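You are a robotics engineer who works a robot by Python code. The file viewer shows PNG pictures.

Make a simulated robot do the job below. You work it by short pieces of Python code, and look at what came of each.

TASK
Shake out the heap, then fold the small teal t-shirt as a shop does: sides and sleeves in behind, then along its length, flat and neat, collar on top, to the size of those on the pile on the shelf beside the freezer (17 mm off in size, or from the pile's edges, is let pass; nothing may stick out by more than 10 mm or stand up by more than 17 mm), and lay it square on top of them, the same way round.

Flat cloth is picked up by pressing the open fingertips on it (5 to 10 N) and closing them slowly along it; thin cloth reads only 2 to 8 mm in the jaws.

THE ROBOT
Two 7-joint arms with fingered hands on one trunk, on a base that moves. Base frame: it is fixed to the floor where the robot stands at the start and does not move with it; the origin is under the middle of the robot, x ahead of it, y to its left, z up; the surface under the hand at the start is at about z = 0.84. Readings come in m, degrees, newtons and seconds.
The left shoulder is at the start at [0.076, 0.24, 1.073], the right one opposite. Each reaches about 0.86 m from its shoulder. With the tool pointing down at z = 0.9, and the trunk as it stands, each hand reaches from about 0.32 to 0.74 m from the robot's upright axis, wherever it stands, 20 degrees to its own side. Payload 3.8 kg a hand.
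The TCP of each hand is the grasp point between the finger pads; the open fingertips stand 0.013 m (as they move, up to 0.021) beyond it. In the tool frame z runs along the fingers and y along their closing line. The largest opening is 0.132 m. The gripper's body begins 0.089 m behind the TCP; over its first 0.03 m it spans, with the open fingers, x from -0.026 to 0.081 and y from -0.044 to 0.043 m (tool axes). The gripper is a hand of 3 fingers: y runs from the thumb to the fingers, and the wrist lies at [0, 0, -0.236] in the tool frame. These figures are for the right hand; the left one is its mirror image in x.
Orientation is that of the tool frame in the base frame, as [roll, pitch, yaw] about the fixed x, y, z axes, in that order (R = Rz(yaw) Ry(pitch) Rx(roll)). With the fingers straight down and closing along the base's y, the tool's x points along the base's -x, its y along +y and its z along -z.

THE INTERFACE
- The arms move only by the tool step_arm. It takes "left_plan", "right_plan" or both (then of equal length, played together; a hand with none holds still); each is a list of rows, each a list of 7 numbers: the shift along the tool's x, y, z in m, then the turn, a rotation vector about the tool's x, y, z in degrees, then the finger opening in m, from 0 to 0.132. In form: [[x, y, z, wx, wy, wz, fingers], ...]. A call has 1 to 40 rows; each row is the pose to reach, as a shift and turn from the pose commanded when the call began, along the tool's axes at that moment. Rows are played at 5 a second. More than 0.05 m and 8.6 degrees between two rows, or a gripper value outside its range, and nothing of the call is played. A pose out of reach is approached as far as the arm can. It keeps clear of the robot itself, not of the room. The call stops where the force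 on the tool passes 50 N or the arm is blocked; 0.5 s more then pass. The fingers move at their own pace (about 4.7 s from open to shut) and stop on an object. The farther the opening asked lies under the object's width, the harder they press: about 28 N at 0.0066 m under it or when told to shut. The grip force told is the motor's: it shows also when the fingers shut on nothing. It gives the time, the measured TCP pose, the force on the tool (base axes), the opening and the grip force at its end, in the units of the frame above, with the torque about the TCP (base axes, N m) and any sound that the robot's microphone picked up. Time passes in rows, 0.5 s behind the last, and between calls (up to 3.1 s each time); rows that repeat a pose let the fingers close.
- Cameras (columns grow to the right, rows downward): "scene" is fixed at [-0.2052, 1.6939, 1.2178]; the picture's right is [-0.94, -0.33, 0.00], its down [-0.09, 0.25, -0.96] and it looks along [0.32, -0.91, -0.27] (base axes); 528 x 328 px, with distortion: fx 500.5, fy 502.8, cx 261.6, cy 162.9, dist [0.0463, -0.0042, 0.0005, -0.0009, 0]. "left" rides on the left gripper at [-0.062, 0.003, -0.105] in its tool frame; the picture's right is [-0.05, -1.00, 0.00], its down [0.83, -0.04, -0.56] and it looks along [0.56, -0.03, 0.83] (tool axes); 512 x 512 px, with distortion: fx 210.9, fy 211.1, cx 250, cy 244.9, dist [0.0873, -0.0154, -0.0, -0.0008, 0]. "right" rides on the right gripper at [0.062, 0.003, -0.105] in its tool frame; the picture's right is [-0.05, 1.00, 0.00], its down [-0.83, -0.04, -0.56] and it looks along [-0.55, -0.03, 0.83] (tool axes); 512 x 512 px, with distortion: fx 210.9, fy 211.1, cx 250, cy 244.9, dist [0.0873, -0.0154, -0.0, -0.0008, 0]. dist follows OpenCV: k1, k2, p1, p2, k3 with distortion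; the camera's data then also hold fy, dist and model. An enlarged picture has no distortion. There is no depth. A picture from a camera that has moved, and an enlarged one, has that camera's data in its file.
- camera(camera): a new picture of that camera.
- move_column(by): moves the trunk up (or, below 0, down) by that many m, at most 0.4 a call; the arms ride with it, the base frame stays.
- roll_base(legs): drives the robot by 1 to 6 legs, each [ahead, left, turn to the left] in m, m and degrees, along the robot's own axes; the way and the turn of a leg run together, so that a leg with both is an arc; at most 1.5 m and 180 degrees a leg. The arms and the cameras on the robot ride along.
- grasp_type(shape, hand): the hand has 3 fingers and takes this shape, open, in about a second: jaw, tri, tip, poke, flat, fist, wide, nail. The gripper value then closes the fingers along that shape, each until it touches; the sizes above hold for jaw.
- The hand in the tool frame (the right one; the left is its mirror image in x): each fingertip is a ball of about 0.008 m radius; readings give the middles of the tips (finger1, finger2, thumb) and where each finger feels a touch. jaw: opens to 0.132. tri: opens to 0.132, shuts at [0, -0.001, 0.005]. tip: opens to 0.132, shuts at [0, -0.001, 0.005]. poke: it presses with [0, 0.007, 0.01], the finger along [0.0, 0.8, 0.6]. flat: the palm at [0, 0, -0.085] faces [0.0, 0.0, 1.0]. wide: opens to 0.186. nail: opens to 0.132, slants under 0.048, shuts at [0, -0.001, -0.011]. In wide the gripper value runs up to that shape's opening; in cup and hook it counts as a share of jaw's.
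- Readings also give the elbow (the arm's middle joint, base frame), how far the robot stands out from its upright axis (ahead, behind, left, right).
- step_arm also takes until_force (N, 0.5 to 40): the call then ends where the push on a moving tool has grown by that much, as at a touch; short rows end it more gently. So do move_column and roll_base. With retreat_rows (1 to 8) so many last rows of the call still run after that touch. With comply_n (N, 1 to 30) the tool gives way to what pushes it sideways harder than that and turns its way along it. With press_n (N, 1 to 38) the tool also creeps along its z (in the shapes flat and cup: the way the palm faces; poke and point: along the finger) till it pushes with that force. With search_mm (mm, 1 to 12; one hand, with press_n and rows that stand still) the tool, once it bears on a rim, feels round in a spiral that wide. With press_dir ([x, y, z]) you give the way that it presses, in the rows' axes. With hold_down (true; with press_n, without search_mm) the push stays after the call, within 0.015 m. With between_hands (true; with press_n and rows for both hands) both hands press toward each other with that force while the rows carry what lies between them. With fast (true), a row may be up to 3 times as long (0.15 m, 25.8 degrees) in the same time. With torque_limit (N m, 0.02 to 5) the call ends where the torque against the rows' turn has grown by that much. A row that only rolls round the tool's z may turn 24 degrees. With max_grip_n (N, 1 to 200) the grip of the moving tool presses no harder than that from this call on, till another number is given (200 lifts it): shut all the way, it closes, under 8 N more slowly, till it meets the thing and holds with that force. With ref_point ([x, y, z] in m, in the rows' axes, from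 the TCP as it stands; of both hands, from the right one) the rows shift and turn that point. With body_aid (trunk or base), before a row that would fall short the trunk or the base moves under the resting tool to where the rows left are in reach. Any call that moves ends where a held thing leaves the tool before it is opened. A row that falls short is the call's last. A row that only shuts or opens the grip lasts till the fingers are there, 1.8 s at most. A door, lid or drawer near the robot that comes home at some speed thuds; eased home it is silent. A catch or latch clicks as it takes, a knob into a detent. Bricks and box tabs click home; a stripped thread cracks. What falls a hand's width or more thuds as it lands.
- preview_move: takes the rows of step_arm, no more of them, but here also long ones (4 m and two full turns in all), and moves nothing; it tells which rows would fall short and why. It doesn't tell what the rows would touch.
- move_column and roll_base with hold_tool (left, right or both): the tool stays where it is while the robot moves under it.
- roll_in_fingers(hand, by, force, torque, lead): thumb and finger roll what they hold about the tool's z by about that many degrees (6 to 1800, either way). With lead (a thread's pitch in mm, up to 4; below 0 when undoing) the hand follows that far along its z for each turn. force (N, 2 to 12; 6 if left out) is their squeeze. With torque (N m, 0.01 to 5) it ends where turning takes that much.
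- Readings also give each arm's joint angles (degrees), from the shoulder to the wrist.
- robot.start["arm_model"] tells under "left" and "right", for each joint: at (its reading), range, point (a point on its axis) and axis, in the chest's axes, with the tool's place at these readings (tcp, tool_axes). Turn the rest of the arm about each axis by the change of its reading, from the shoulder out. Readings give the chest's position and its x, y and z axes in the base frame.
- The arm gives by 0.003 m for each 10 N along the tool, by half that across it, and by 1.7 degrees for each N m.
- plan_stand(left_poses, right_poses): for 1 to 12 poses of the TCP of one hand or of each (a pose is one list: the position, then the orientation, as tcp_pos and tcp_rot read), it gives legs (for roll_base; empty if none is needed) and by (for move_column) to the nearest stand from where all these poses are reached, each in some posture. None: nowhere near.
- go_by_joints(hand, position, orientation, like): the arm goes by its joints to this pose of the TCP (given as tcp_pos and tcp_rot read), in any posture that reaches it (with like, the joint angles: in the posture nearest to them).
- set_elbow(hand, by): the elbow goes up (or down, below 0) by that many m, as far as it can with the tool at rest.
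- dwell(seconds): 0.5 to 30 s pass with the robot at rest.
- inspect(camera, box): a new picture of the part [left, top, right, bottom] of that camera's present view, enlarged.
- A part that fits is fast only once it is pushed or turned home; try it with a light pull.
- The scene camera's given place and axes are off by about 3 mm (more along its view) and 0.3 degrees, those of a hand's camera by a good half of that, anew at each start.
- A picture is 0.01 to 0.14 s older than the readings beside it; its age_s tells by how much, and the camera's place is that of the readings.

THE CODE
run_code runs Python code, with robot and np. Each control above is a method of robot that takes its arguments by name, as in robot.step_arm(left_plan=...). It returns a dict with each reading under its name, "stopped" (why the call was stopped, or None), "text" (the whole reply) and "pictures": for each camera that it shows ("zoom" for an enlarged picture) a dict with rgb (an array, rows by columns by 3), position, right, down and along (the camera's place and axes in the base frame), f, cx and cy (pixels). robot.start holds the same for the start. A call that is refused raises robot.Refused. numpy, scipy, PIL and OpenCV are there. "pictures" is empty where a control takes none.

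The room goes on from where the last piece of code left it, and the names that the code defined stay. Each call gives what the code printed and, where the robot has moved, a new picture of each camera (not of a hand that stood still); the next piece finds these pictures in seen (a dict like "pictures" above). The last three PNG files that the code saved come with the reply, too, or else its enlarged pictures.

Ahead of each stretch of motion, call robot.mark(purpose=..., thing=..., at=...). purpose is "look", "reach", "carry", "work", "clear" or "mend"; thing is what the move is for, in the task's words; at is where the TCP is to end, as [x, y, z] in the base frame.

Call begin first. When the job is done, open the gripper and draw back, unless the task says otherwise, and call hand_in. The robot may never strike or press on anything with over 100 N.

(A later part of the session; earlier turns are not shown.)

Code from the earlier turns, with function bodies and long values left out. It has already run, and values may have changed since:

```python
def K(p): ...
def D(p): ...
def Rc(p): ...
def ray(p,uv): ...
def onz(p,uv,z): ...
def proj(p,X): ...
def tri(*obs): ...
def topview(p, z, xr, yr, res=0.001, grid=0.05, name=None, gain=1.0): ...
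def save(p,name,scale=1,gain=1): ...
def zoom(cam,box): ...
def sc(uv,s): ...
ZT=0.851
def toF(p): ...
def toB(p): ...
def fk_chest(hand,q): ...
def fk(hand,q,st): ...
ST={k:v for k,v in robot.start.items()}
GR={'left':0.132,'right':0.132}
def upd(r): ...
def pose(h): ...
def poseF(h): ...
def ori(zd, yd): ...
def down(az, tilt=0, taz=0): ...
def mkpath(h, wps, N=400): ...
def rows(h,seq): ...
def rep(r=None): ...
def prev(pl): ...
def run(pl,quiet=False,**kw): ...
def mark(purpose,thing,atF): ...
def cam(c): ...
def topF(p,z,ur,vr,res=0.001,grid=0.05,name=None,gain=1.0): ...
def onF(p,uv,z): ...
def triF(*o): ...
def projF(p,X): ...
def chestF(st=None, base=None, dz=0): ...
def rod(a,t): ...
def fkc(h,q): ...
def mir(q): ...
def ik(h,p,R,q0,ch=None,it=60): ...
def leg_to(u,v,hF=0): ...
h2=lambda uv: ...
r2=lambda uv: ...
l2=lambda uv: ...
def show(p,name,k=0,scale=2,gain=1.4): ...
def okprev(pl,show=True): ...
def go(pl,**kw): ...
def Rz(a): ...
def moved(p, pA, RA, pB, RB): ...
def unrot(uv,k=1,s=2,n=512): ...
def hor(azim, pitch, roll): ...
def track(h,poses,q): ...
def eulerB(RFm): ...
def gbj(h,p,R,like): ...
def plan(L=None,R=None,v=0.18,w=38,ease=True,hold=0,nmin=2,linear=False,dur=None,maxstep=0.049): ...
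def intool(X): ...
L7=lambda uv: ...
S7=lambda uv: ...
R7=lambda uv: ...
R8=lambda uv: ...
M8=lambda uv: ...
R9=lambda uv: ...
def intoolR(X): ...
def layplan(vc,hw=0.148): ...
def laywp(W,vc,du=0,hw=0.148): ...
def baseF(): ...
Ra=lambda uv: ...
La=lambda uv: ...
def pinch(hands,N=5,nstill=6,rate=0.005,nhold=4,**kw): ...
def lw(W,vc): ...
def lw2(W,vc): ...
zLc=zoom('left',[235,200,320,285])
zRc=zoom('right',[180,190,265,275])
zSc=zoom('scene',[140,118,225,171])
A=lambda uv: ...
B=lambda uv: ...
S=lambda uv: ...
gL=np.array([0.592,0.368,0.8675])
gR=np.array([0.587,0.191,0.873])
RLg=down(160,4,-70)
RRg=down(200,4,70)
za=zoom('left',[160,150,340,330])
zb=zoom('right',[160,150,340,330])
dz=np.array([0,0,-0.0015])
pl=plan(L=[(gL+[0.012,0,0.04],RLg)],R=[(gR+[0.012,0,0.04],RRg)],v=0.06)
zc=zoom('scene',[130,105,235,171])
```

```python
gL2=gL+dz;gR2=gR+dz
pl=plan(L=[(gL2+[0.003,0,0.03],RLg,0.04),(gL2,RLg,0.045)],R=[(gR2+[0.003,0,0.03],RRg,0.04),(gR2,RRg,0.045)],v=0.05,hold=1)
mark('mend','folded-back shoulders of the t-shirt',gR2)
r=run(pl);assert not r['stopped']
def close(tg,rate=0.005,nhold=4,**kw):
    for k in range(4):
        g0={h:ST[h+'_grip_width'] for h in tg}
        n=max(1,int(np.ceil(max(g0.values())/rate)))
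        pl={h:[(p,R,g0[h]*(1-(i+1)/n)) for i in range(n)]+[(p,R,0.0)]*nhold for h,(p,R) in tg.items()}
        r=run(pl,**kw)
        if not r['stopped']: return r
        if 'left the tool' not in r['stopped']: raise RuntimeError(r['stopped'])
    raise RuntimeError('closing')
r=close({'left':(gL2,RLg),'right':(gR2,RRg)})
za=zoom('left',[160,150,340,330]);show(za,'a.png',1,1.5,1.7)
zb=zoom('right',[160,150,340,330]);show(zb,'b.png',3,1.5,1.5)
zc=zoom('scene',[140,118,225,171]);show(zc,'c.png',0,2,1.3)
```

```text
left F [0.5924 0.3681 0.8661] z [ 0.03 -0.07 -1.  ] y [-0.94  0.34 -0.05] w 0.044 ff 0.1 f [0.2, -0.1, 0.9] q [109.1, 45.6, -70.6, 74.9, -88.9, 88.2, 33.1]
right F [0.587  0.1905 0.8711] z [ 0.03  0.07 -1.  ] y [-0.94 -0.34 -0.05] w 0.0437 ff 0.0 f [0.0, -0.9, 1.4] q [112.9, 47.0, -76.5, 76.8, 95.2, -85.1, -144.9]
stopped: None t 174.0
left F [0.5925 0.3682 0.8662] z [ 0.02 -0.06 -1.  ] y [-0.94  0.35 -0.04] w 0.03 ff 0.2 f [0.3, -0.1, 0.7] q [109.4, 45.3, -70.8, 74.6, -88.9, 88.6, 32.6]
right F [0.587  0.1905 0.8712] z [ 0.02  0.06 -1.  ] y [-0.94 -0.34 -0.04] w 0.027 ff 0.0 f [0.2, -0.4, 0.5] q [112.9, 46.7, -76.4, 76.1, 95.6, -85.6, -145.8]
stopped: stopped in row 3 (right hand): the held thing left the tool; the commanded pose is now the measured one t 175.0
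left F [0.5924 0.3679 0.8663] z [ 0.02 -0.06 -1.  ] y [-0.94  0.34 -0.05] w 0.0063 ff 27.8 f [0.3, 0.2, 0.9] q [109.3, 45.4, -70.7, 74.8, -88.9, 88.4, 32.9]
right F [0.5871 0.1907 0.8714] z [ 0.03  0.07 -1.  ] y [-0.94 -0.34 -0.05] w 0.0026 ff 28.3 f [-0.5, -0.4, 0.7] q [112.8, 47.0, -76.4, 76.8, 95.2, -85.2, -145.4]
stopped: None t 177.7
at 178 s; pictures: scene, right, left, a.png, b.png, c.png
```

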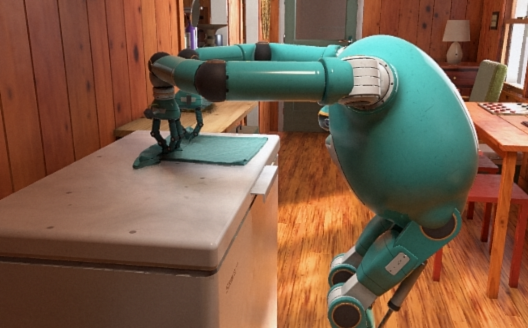

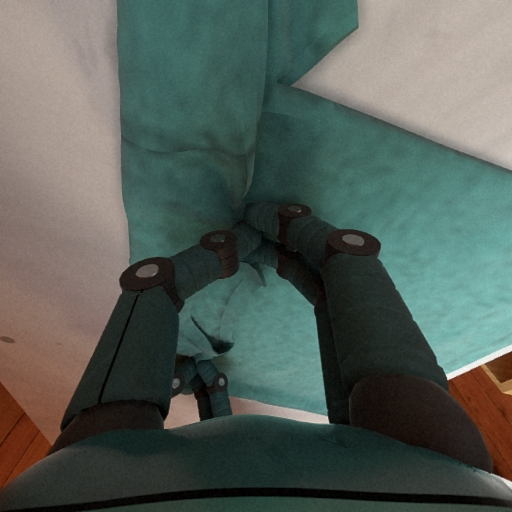

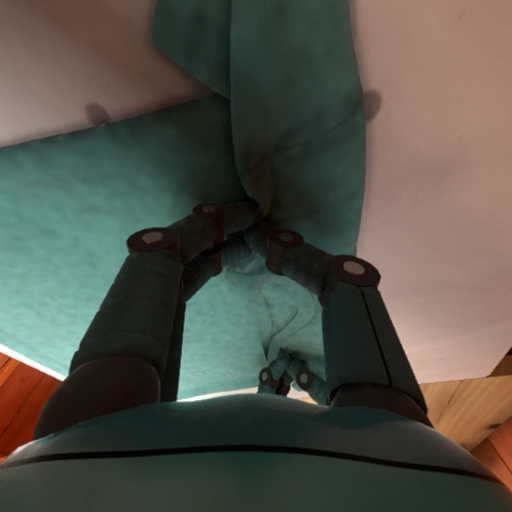

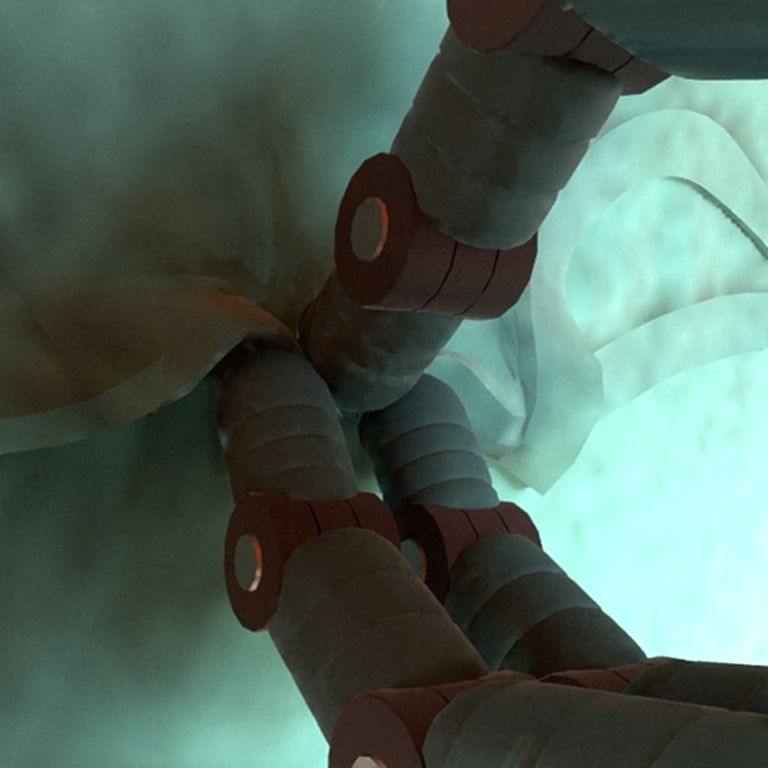

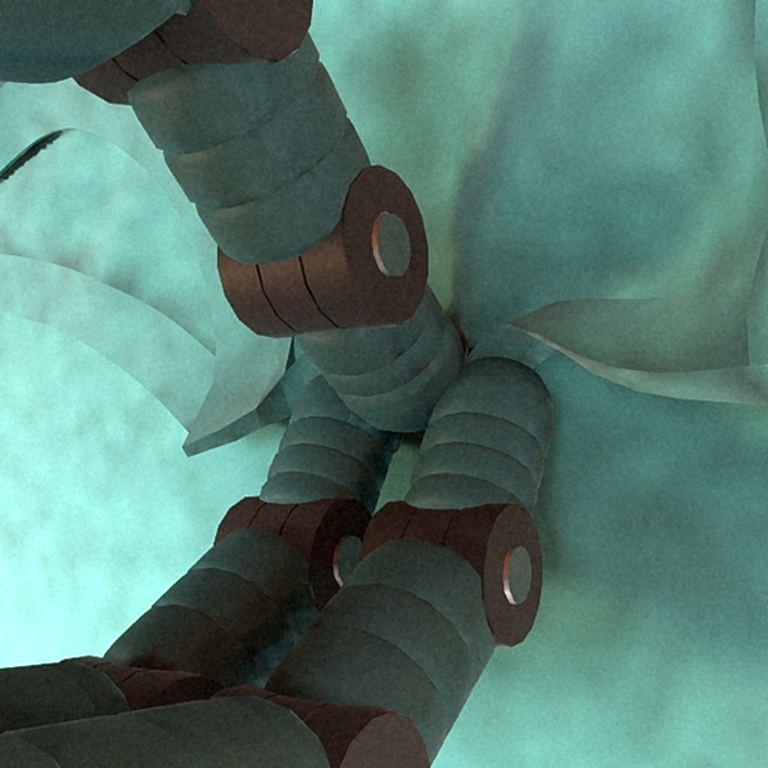

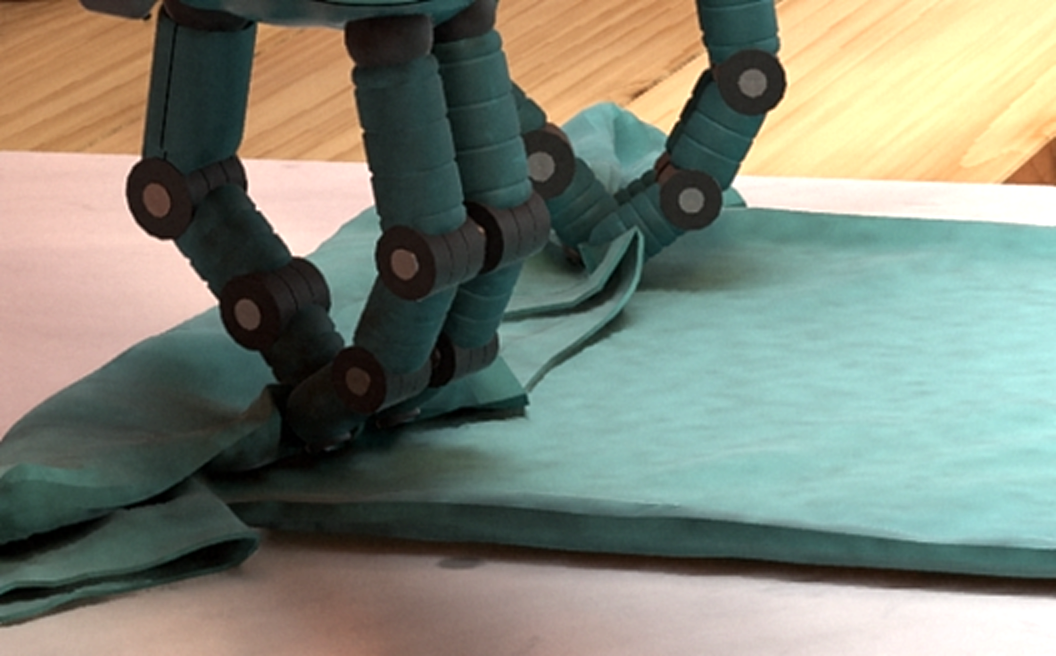

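```python
L=[([0.615,0.368,0.905],down(165,6,-40)),([0.665,0.369,0.928],down(175,10,-30))]
R=[([0.612,0.191,0.910],down(195,6,40)),([0.663,0.190,0.933],down(185,10,30))]
pl=plan(L=L,R=R,v=0.07,w=20)
mark('work','turn the collar part forward',R[-1][0])
r=go(pl)
zc=zoom('scene',[115,100,235,175]);show(zc,'c.png',0,2,1.3)
```

```text
left F [0.6645 0.3687 0.9279] z [ 0.15 -0.09 -0.98] y [-0.98  0.08 -0.16] w 0.0052 ff 28.0 f [0.1, -0.1, 0.6] q [116.0, 40.5, -69.5, 57.5, -91.1, 87.8, 37.3]
right F [0.6636 0.1901 0.9328] z [ 0.15  0.08 -0.99] y [-0.98 -0.08 -0.16] w 0.0022 ff 27.8 f [-0.5, -0.4, 0.1] q [118.4, 41.0, -74.0, 57.6, 92.4, -86.3, -141.7]
stopped: None t 180.1
at 180 s; pictures: scene, right, left, c.png
```

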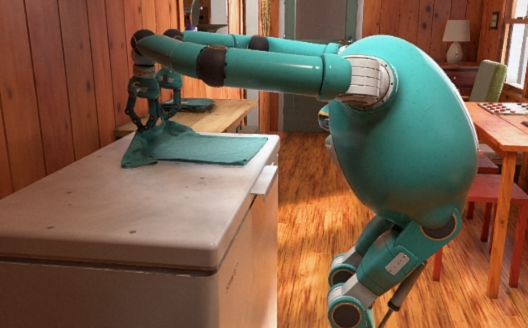

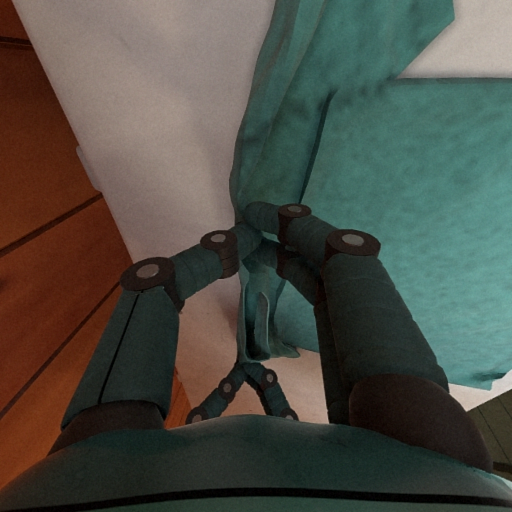

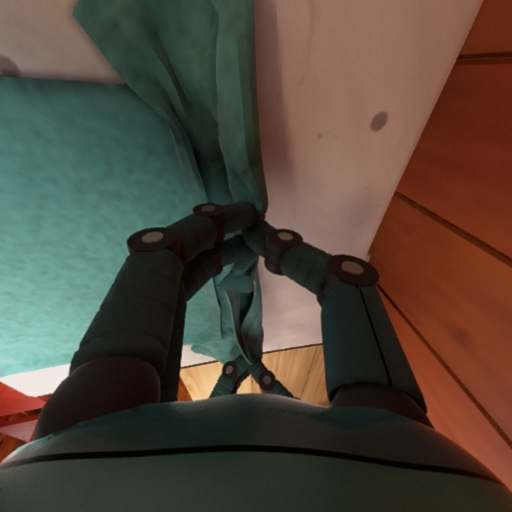

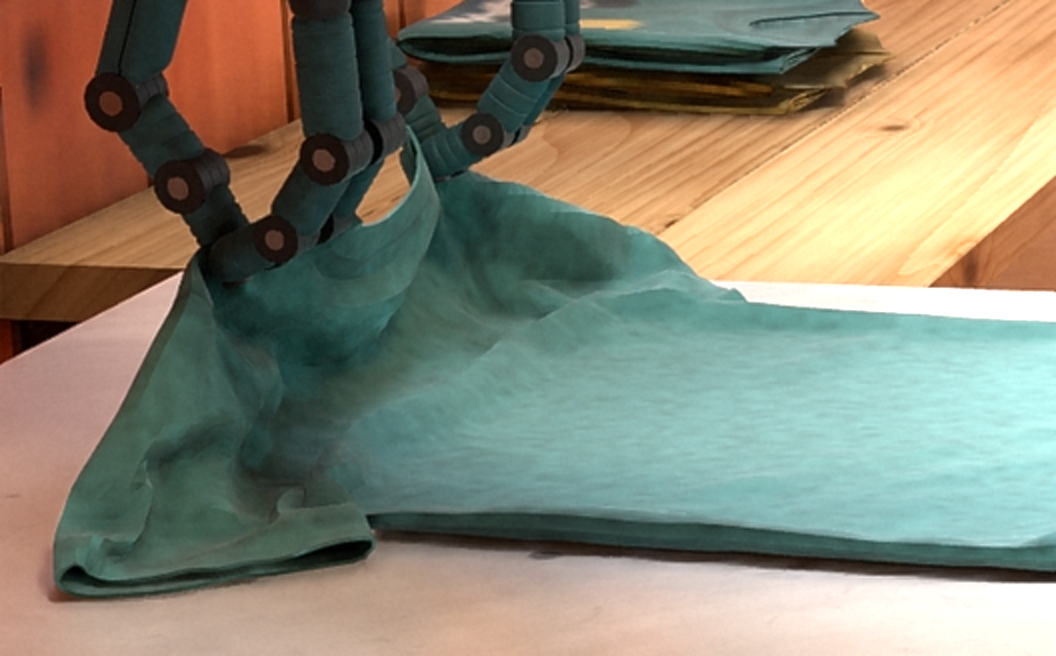

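```python
L=[([0.715,0.370,0.908],down(182,17,-20)),([0.75,0.371,0.874],down(185,22,-12))]
R=[([0.713,0.189,0.913],down(178,17,20)),([0.748,0.188,0.879],down(175,22,12))]
pl=plan(L=L,R=R,v=0.06,w=20)
mark('work','turn the collar part forward',R[-1][0])
r=go(pl)
zc=zoom('scene',[100,100,280,185]);show(zc,'c.png',0,2,1.3)
```

```text
left F [0.7496 0.3715 0.8741] z [ 0.37 -0.08 -0.93] y [-0.93 -0.11 -0.36] w 0.0044 ff 28.2 f [-0.6, -0.1, 0.4] q [112.5, 32.2, -72.0, 41.2, -99.7, 70.5, 39.5]
right F [0.7474 0.1882 0.8792] z [ 0.36  0.08 -0.93] y [-0.93  0.11 -0.35] w 0.0022 ff 27.7 f [-0.3, -0.4, 0.1] q [114.3, 33.2, -76.4, 42.5, 84.2, -69.5, -139.1]
stopped: None t 183.0
at 183 s; pictures: scene, right, left, c.png
```

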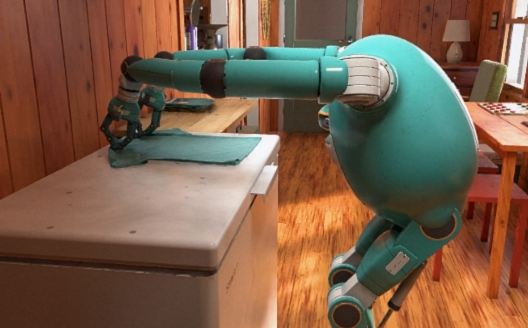

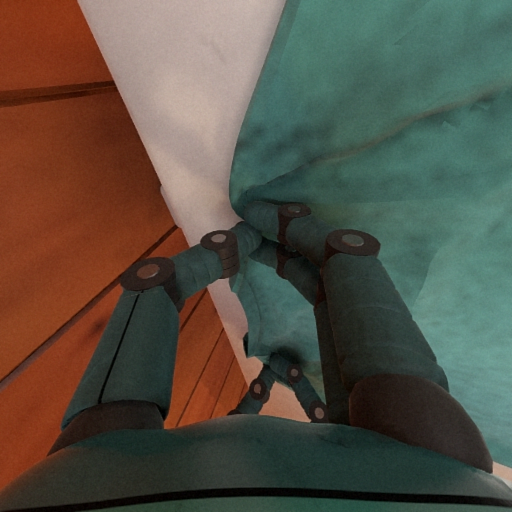

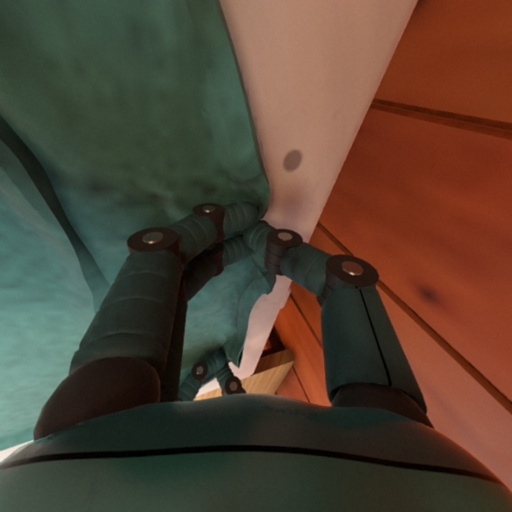

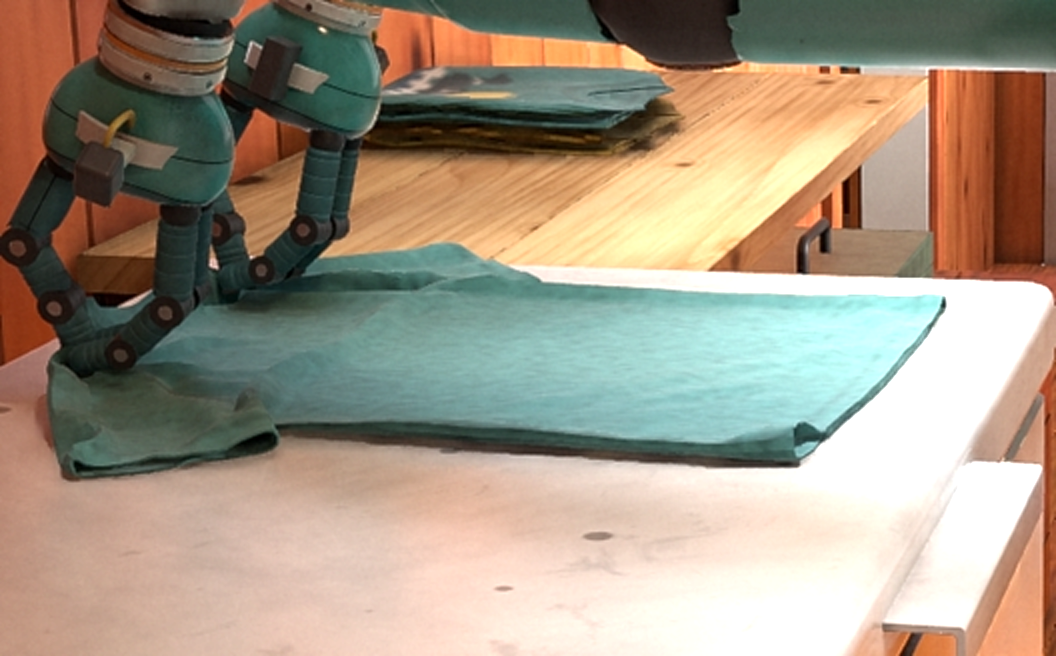

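```python
pL,RLm=poseF('left');pR,RRm=poseF('right')
L=[(pL+[0.002,0,0.005],RLm,0.028),(pL+[-0.008,0.005,0.06],RLm,0.035),([0.58,0.45,1.08],down(180,14,-70),0.035)]
R=[(pR+[0.002,0,0.005],RRm,0.028),(pR+[-0.008,-0.005,0.06],RRm,0.035),([0.52,0.11,1.08],down(180,14,70),0.035)]
pl=plan(L=L,R=R,v=[0.05,0.08,0.15],w=25)
mark('clear','t-shirt',R[-1][0])
r=go(pl)
```

```text
left F [0.5807 0.4501 1.0799] z [ 0.08 -0.22 -0.97] y [-1.   -0.01 -0.08] w 0.0318 ff 0.2 f [0.0, 0.4, 0.7] q [121.7, 60.8, -59.1, 73.0, -76.3, 102.9, 45.0]
right F [0.5204 0.1105 1.0793] z [ 0.08  0.22 -0.97] y [-1.    0.01 -0.08] w 0.0348 ff 0.0 f [-0.5, -0.2, -0.3] q [124.6, 70.2, -64.5, 90.9, 111.8, -97.5, -125.0]
stopped: None t 187.9
at 188 s; pictures: scene, right, left
```

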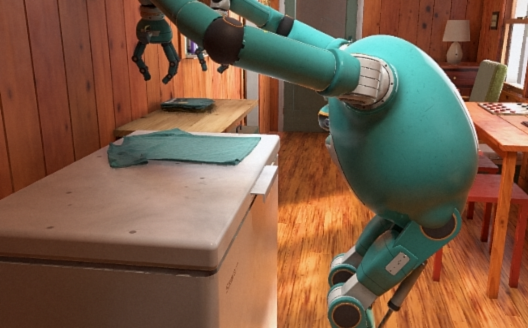

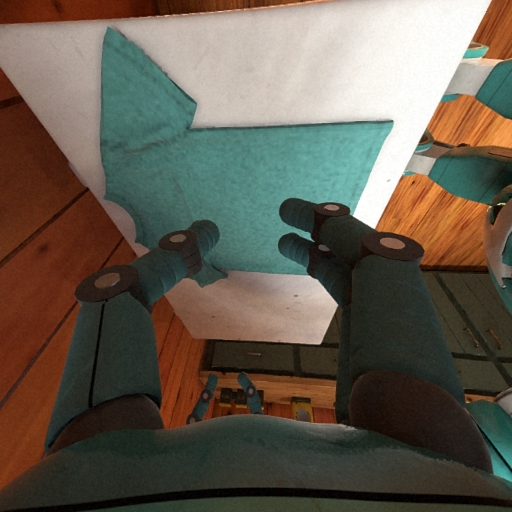

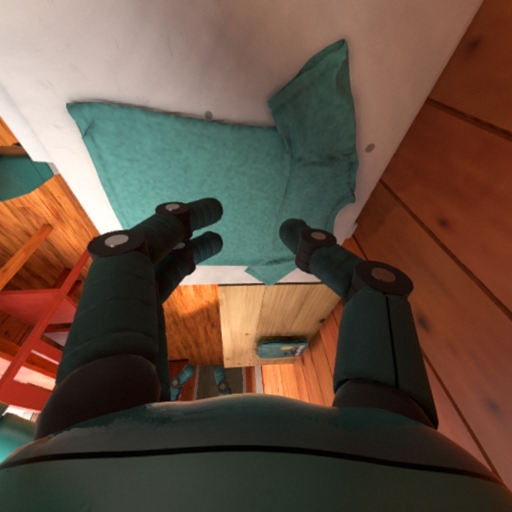

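```python
PL=cam('left');PR=cam('right')
topF(PL,ZT-0.001,(0.28,0.86),(0.0,0.6),res=0.0006,name='a.png',gain=1.2)
topF(PR,ZT+0.006,(0.28,0.86),(0.0,0.6),res=0.0006,name='b.png',gain=1.1)
zc=zoom('scene',[100,100,280,185]);show(zc,'c.png',0,2,1.2)
```

```text
at 188 s; pictures: a.png, b.png, c.png
```

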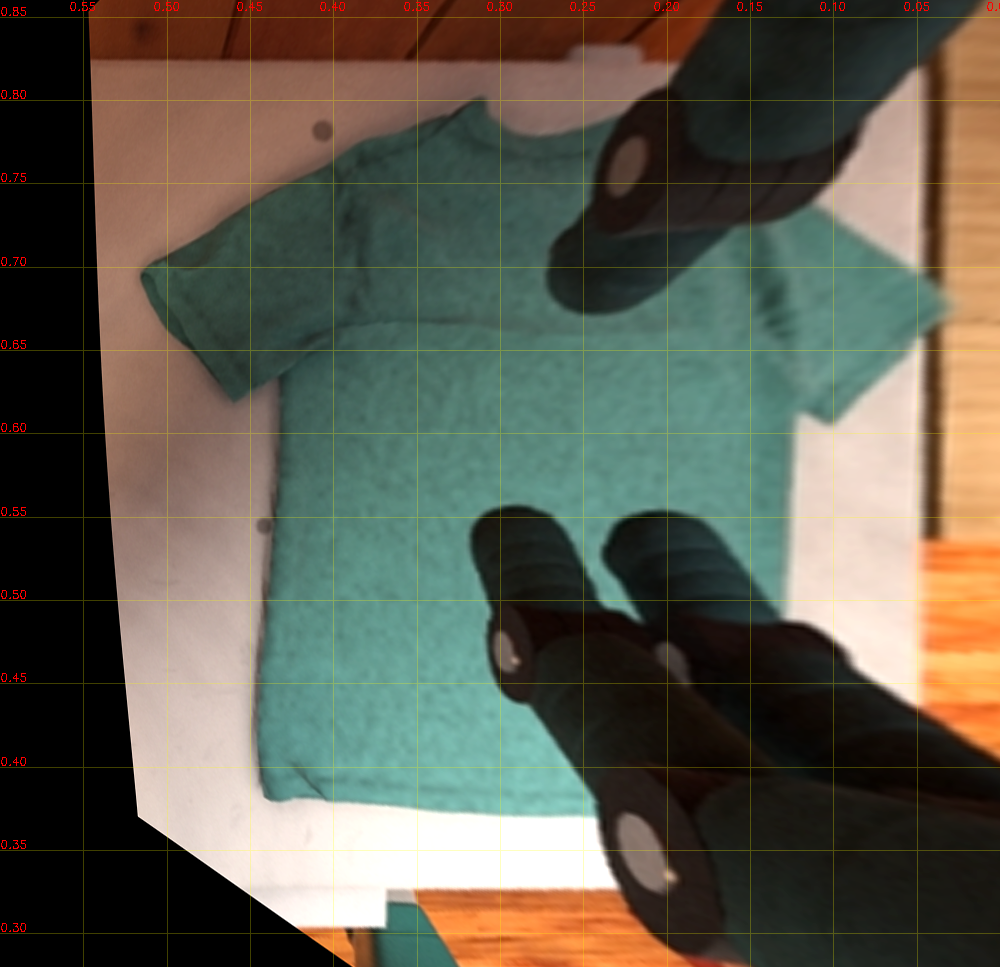

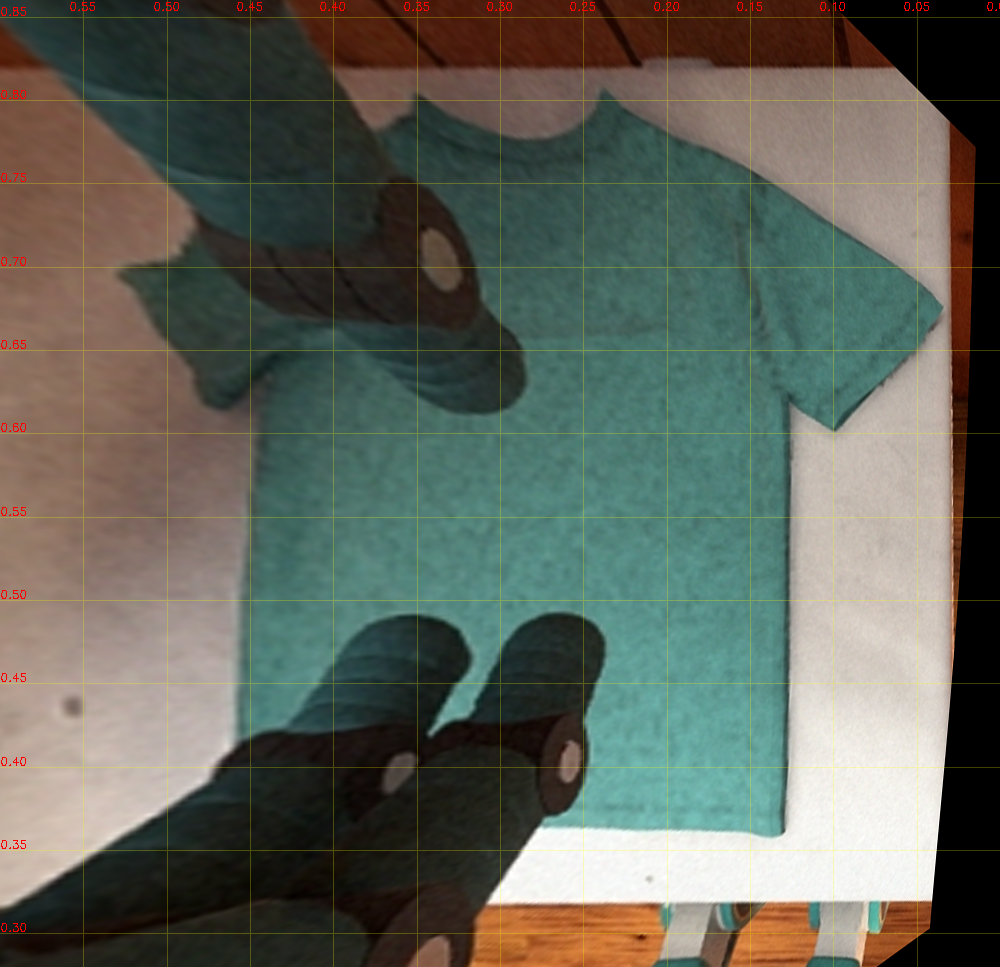

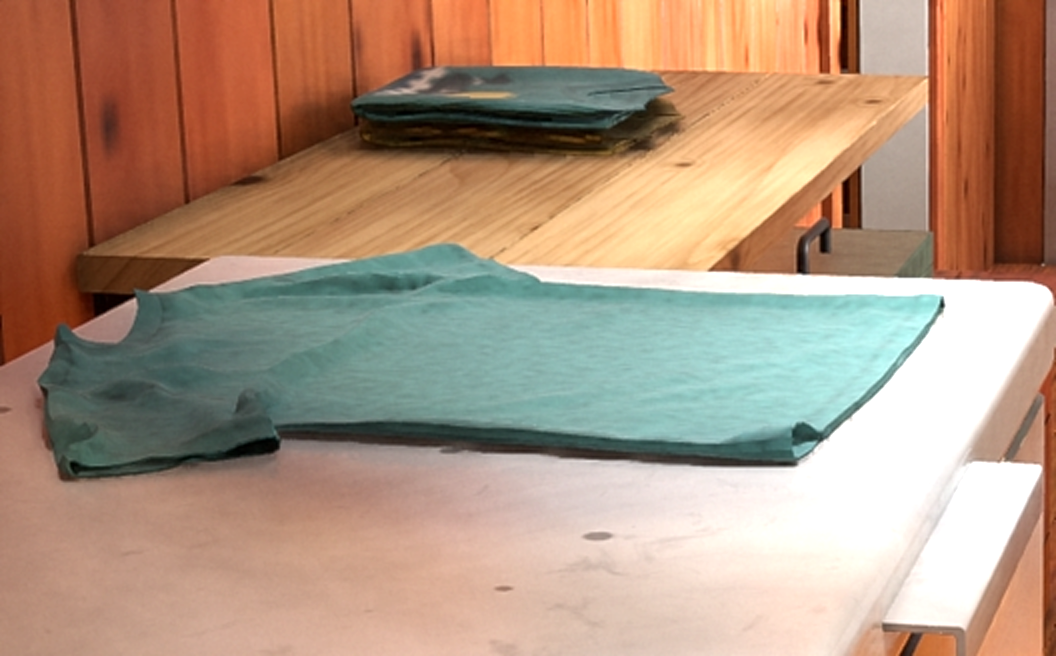

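```python
def armpts(h,q,ch):
    C,c=ch;pp,RR,pts,ax=fkc(h,q);P=np.vstack([pts[[1,3,5]],pp]);return P@C.T+c
def segd(a,b,c,d):
    t=np.linspace(0,1,15)[:,None];A=a+(b-a)*t;B=c+(d-c)*t
    return np.linalg.norm(A[:,None]-B[None],axis=2).min()
def clear(qL,qR,ch):
    A=armpts('left',qL,ch);B=armpts('right',qR,ch)
    return min(segd(A[i],A[i+1],B[j],B[j+1]) for i in range(3) for j in range(3))
tasks=[((0.655,0.07,0.865),60,(0.39,0.14,0.868)),((0.655,0.315,0.875),110,(0.39,0.26,0.875)),((0.665,0.475,0.865),120,(0.39,0.435,0.868)),((0.665,0.265,0.878),70,(0.39,0.318,0.875))]
for st in [(-0.02,0.27,-30),(-0.02,0.22,-30),(-0.02,0.27,-40),(-0.02,0.2,-20),(-0.02,0.3,-35)]:
    ch=chestF(base=st);out=[]
    for pf,az,pn in tasks:
        qL,e1,r1,_=ik('left',pf,down(az),[110,45,-65,60,-90,88,-30],ch);qR,e2,r2,_=ik('right',pn,down(90),[109,70,-75,110,96,-82,-22],ch)
        out.append('L e%.3f j4 %d j7 %d | R e%.3f j4 %d j2 %d j7 %d | c %.2f'%(e1,qL[3],qL[6],e2,qR[3],qR[1],qR[6],clear(qL,qR,ch)))
    print(st);print('\n'.join(out))
```

```text
(-0.02, 0.27, -30)
L e0.000 j4 39 j7 -63 | R e0.000 j4 94 j2 27 j7 -27 | c 0.16
L e0.000 j4 84 j7 -12 | R e0.000 j4 81 j2 9 j7 -20 | c 0.24
L e0.000 j4 85 j7 -20 | R e0.005 j4 42 j2 -21 j7 -29 | c 0.14
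L e0.000 j4 77 j7 -51 | R e0.000 j4 71 j2 0 j7 -20 | c 0.16
(-0.02, 0.22, -30)
L e0.000 j4 55 j7 -58 | R e0.000 j4 90 j2 20 j7 -23 | c 0.18
L e0.000 j4 87 j7 -16 | R e0.000 j4 73 j2 1 j7 -20 | c 0.21
L e0.000 j4 83 j7 -28 | R e0.031 j4 46 j2 -21 j7 -25 | c 0.13
L e0.000 j4 81 j7 -54 | R e0.000 j4 60 j2 -9 j7 -22 | c 0.14
(-0.02, 0.27, -40)
L e0.000 j4 61 j7 -52 | R e0.000 j4 83 j2 15 j7 -35 | c 0.20
L e0.000 j4 94 j7 -11 | R e0.000 j4 70 j2 -2 j7 -29 | c 0.21
L e0.000 j4 91 j7 -24 | R e0.031 j4 51 j2 -21 j7 -31 | c 0.12
L e0.000 j4 87 j7 -48 | R e0.000 j4 60 j2 -11 j7 -30 | c 0.14
(-0.02, 0.2, -20)
L e0.000 j4 36 j7 -69 | R e0.000 j4 98 j2 29 j7 -14 | c 0.14
L e0.000 j4 77 j7 -21 | R e0.000 j4 80 j2 9 j7 -11 | c 0.22
L e0.000 j4 73 j7 -30 | R e0.016 j4 37 j2 -21 j7 -23 | c 0.14
L e0.000 j4 70 j7 -60 | R e0.000 j4 68 j2 -1 j7 -13 | c 0.14
(-0.02, 0.3, -35)
L e0.000 j4 41 j7 -60 | R e0.000 j4 90 j2 25 j7 -33 | c 0.17
L e0.000 j4 87 j7 -9 | R e0.000 j4 80 j2 8 j7 -26 | c 0.25
L e0.000 j4 89 j7 -17 | R e0.003 j4 44 j2 -21 j7 -32 | c 0.15
L e0.000 j4 79 j7 -47 | R e0.000 j4 71 j2 0 j7 -24 | c 0.17
at 188 s; pictures: none, as the robot has not moved
```

```python
for st in [(-0.011,0.274,0),(-0.011,0.274,-10),(-0.011,0.33,-12),(-0.011,0.36,-20),(-0.011,0.32,-25),(-0.011,0.3,-28)]:
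    ch=chestF(base=st);out=[]
    for pf,az,pn in tasks:
        qL,e1,r1,_=ik('left',pf,down(az),[110,45,-65,60,-90,88,-30],ch);qR,e2,r2,_=ik('right',pn,down(90),[109,70,-75,110,96,-82,-22],ch)
        out.append('L e%.3f j4 %d j7 %d | R e%.3f j4 %d j2 %d j7 %d | c %.2f'%(e1,qL[3],qL[6],e2,qR[3],qR[1],qR[6],clear(qL,qR,ch)))
    print(st);print('\n'.join(out))
```

```text
(-0.011, 0.274, 0)
L e0.066 j4 10 j7 -77 | R e0.000 j4 127 j2 68 j7 -6 | c 0.10
L e0.000 j4 30 j7 -35 | R e0.000 j4 115 j2 46 j7 4 | c 0.18
L e0.000 j4 46 j7 -32 | R e0.000 j4 83 j2 15 j7 3 | c 0.14
L e0.011 j4 10 j7 -81 | R e0.000 j4 106 j2 36 j7 6 | c 0.06
(-0.011, 0.274, -10)
L e0.039 j4 10 j7 -76 | R e0.000 j4 117 j2 54 j7 -11 | c 0.11
L e0.000 j4 58 j7 -22 | R e0.000 j4 105 j2 34 j7 -2 | c 0.22
L e0.000 j4 66 j7 -23 | R e0.000 j4 71 j2 3 j7 -4 | c 0.17
L e0.000 j4 44 j7 -65 | R e0.000 j4 96 j2 24 j7 -1 | c 0.13
(-0.011, 0.33, -12)
L e0.056 j4 10 j7 -72 | R e0.000 j4 118 j2 61 j7 -19 | c 0.12
L e0.000 j4 53 j7 -19 | R e0.000 j4 110 j2 41 j7 -7 | c 0.23
L e0.000 j4 67 j7 -17 | R e0.000 j4 82 j2 11 j7 -3 | c 0.19
L e0.000 j4 32 j7 -66 | R e0.000 j4 103 j2 31 j7 -4 | c 0.13
(-0.011, 0.36, -20)
L e0.047 j4 10 j7 -70 | R e0.000 j4 111 j2 54 j7 -28 | c 0.13
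L e0.000 j4 63 j7 -12 | R e0.000 j4 104 j2 36 j7 -15 | c 0.24
L e0.000 j4 77 j7 -11 | R e0.000 j4 80 j2 7 j7 -10 | c 0.20
L e0.000 j4 47 j7 -56 | R e0.000 j4 98 j2 27 j7 -12 | c 0.17
(-0.011, 0.32, -25)
L e0.017 j4 10 j7 -73 | R e0.000 j4 104 j2 42 j7 -26 | c 0.12
L e0.000 j4 76 j7 -9 | R e0.000 j4 95 j2 24 j7 -16 | c 0.25
L e0.000 j4 83 j7 -13 | R e0.000 j4 65 j2 -6 j7 -16 | c 0.18
L e0.000 j4 66 j7 -51 | R e0.000 j4 88 j2 14 j7 -14 | c 0.19
(-0.011, 0.3, -28)
L e0.001 j4 11 j7 -74 | R e0.000 j4 100 j2 35 j7 -26 | c 0.12
L e0.000 j4 82 j7 -9 | R e0.000 j4 90 j2 17 j7 -18 | c 0.25
L e0.000 j4 86 j7 -15 | R e0.000 j4 55 j2 -13 j7 -20 | c 0.16
L e0.000 j4 73 j7 -49 | R e0.000 j4 82 j2 7 j7 -16 | c 0.18
at 188 s; pictures: none, as the robot has not moved
```

```python
PLflat,PRflat=PL,PR
lg=leg_to(-0.022,0.245,-30);print(lg)
mark('reach','right sleeve and hem corner of the t-shirt',[0.39,0.14,1.08])
r=upd(robot.roll_base(legs=[lg]));rep(r);print(baseF())
assert not r['stopped']
L=[([0.62,0.10,1.02],down(120,6,-50),0.033),([0.648,0.072,0.935],down(60,0),0.033)]
R=[([0.38,0.0,1.03],down(120,6,60),0.033),([0.392,0.135,0.94],down(90,0),0.033)]
pl=plan(L=L,R=R,v=0.14,w=38);okprev(pl)
```

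```text
[-0.0033979652938920636, -0.030911731262585288, -30.0]
left F [0.5779 0.1051 1.0803] z [-0.04 -0.23 -0.97] y [-0.87  0.49 -0.08] w 0.0318 ff 0.1 f [0.1, -0.1, 0.3] q [121.7, 60.7, -59.2, 72.9, -76.3, 102.9, 44.9]
right F [ 0.3575 -0.1594  1.0796] z [ 0.18  0.15 -0.97] y [-0.86  0.5  -0.08] w 0.0348 ff 0.0 f [-0.2, -0.2, 0.2] q [124.5, 70.2, -64.4, 90.8, 111.9, -97.4, -125.1]
stopped: None t 189.9
[ -0.0226   0.2445 -29.5   ]
16 rows: ['every row is in reach']
at 190 s; pictures: scene, right, left
```

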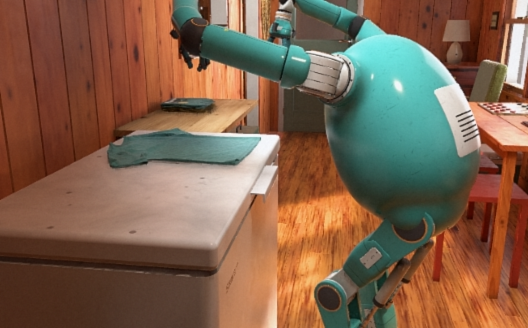

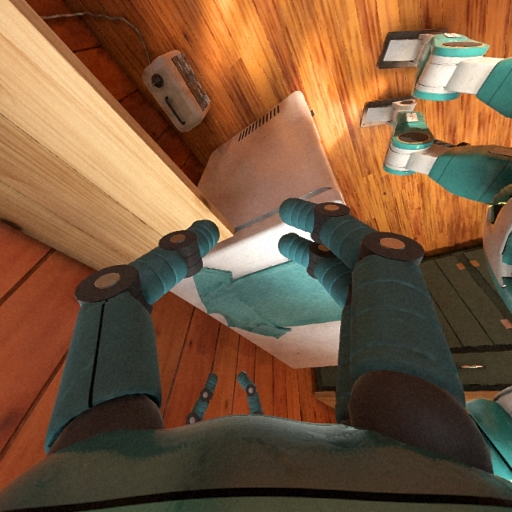

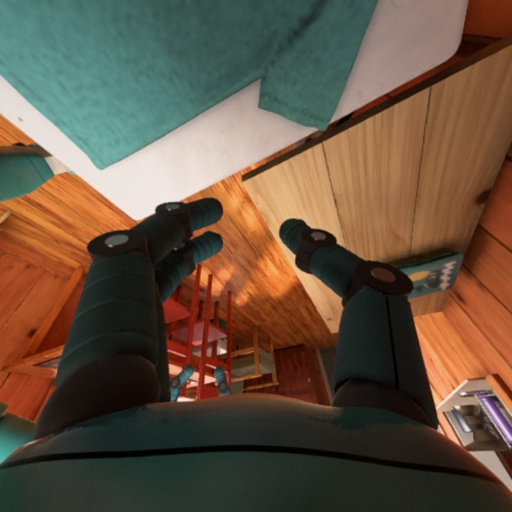

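```python
mark('reach','right sleeve and hem corner of the t-shirt',R[-1][0])
r=go(pl)
PL=cam('left');PR=cam('right')
topF(PL,0.850,(0.5,0.75),(0.0,0.25),res=0.0003,grid=0.02,name='a.png',gain=1.3)
topF(PR,0.856,(0.33,0.83),(0.0,0.5),res=0.0005,grid=0.02,name='b.png',gain=1.1)
```

```text
left F [0.6486 0.0712 0.9352] z [-0.  0. -1.] y [0.5  0.86 0.  ] w 0.0311 ff 0.0 f [0.2, -0.3, 0.6] q [116.1, 42.3, -68.6, 46.3, -90.6, 99.1, -60.8]
right F [0.3919 0.1343 0.9405] z [ 0.    0.01 -1.  ] y [-0.    1.    0.01] w 0.0333 ff 0.1 f [-0.6, -0.3, 0.4] q [133.1, 27.2, -82.0, 90.2, 108.1, -84.8, -29.1]
stopped: None t 194.3
at 194 s; pictures: scene, right, left, a.png, b.png
```

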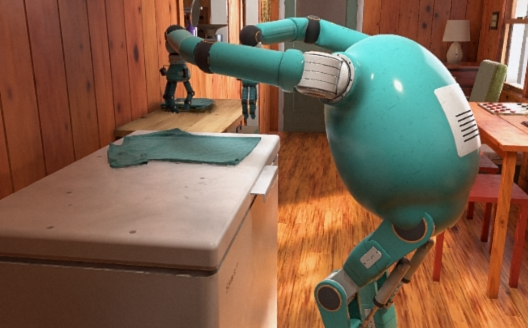

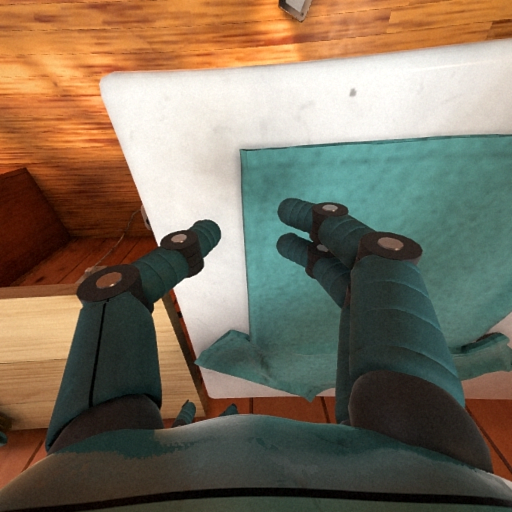

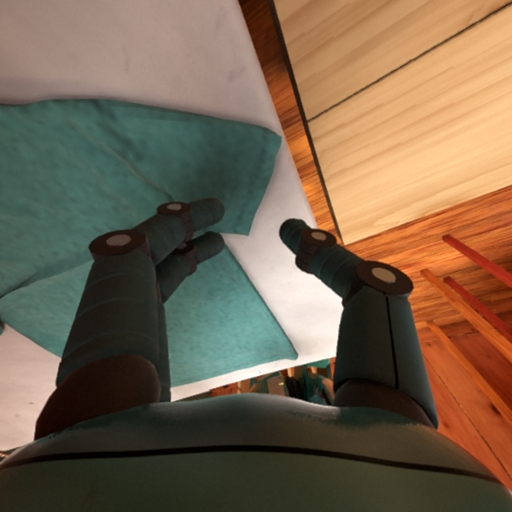

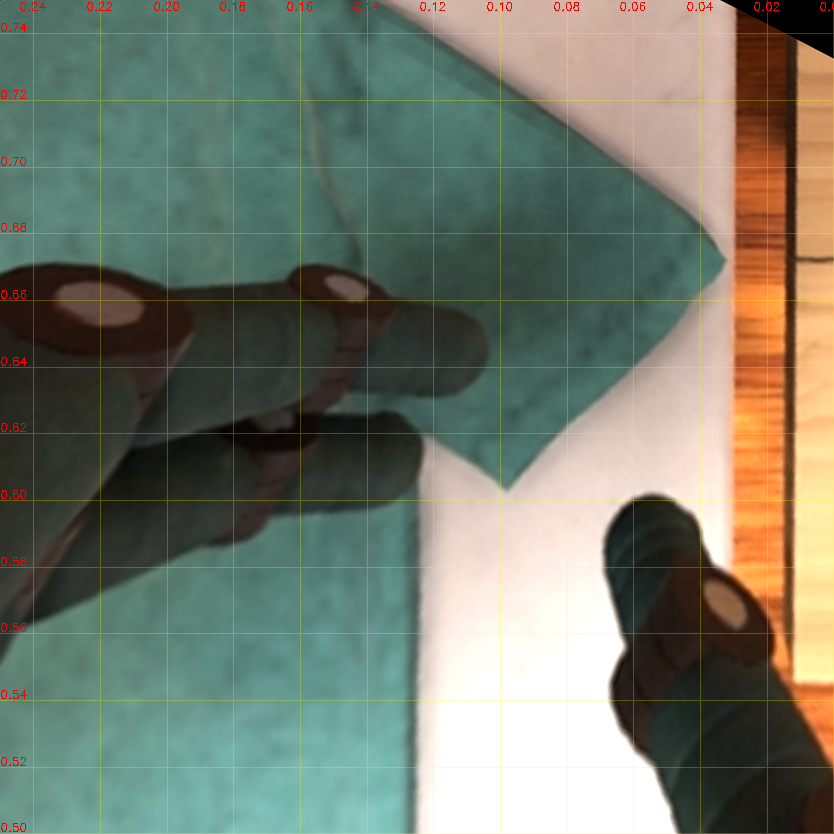

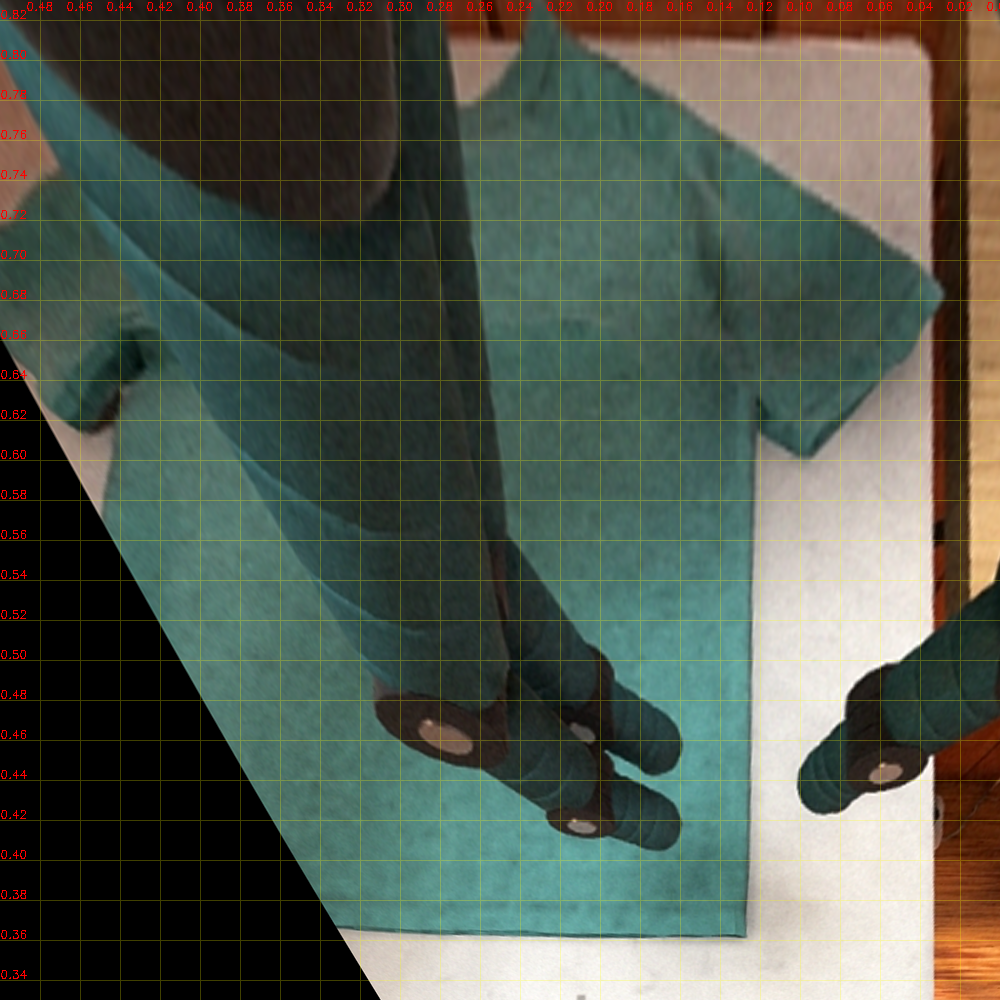

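```python
def edgepinch(spec,N=3.5,nstill=5,rate=0.004,nhold=4):
    # spec: hand -> shift (F, 3-vector) that the TCP makes while the fingers close
    g0={h:ST[h+'_grip_width'] for h in spec};n=int(np.ceil(max(g0.values())/rate));P={h:poseF(h) for h in spec}
    pl={}
    for h,sh in spec.items():
        p,R=P[h]
        pl[h]=[(p,R,GR[h])]*nstill+[(p+np.array(sh)*min(1,(i+1)/n*1.12),R,g0[h]*(1-(i+1)/n)) for i in range(n)]+[(p+np.array(sh),R,0.0)]*nhold
    r=run(pl,press_n=N)
    k=0
    while r['stopped'] and 'left the tool' in r['stopped'] and k<3:
        k+=1;pl={}
        g1={h:ST[h+'_grip_width'] for h in spec};n=max(1,int(np.ceil(max(g1.values())/rate)))
        for h,sh in spec.items():
            p,R=poseF(h);t=P[h][0]+np.array(sh);t[2]=p[2]
            pl[h]=[(p+(t-p)*(i+1)/n,R,g1[h]*(1-(i+1)/n)) for i in range(n)]+[(t,R,0.0)]*nhold
        r=run(pl,press_n=N)
    return r
nL=np.array([np.cos(np.radians(52)),np.sin(np.radians(52)),0])
sL=np.array([0.636,0.068,0.868])+0.0025*nL;sR=np.array([0.392,0.129,0.873])
pl=plan(L=[(sL,down(52),0.032)],R=[(sR,down(90),0.033)],v=0.07)
mark('reach','right sleeve and hem corner of the t-shirt',sR)
r=go(pl);assert not r['stopped']
za=zoom('left',[140,130,360,350]);show(za,'a.png',0,1.5,1.7)
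zb=zoom('right',[140,130,360,350]);show(zb,'b.png',2,1.5,1.4)
```

```text
left F [0.6377 0.0701 0.8687] z [ 0.01 -0.   -1.  ] y [0.61 0.79 0.  ] w 0.0303 ff 0.0 f [-0.1, -0.1, 0.7] q [109.6, 43.9, -69.3, 54.8, -92.1, 92.8, -63.4]
right F [0.3917 0.1289 0.8727] z [ 0. -0. -1.] y [ 0.  1. -0.] w 0.0333 ff 0.0 f [-0.4, -0.3, 0.4] q [128.6, 26.0, -87.2, 92.5, 102.9, -78.7, -27.4]
stopped: None t 196.1
at 196 s; pictures: scene, right, left, a.png, b.png
```

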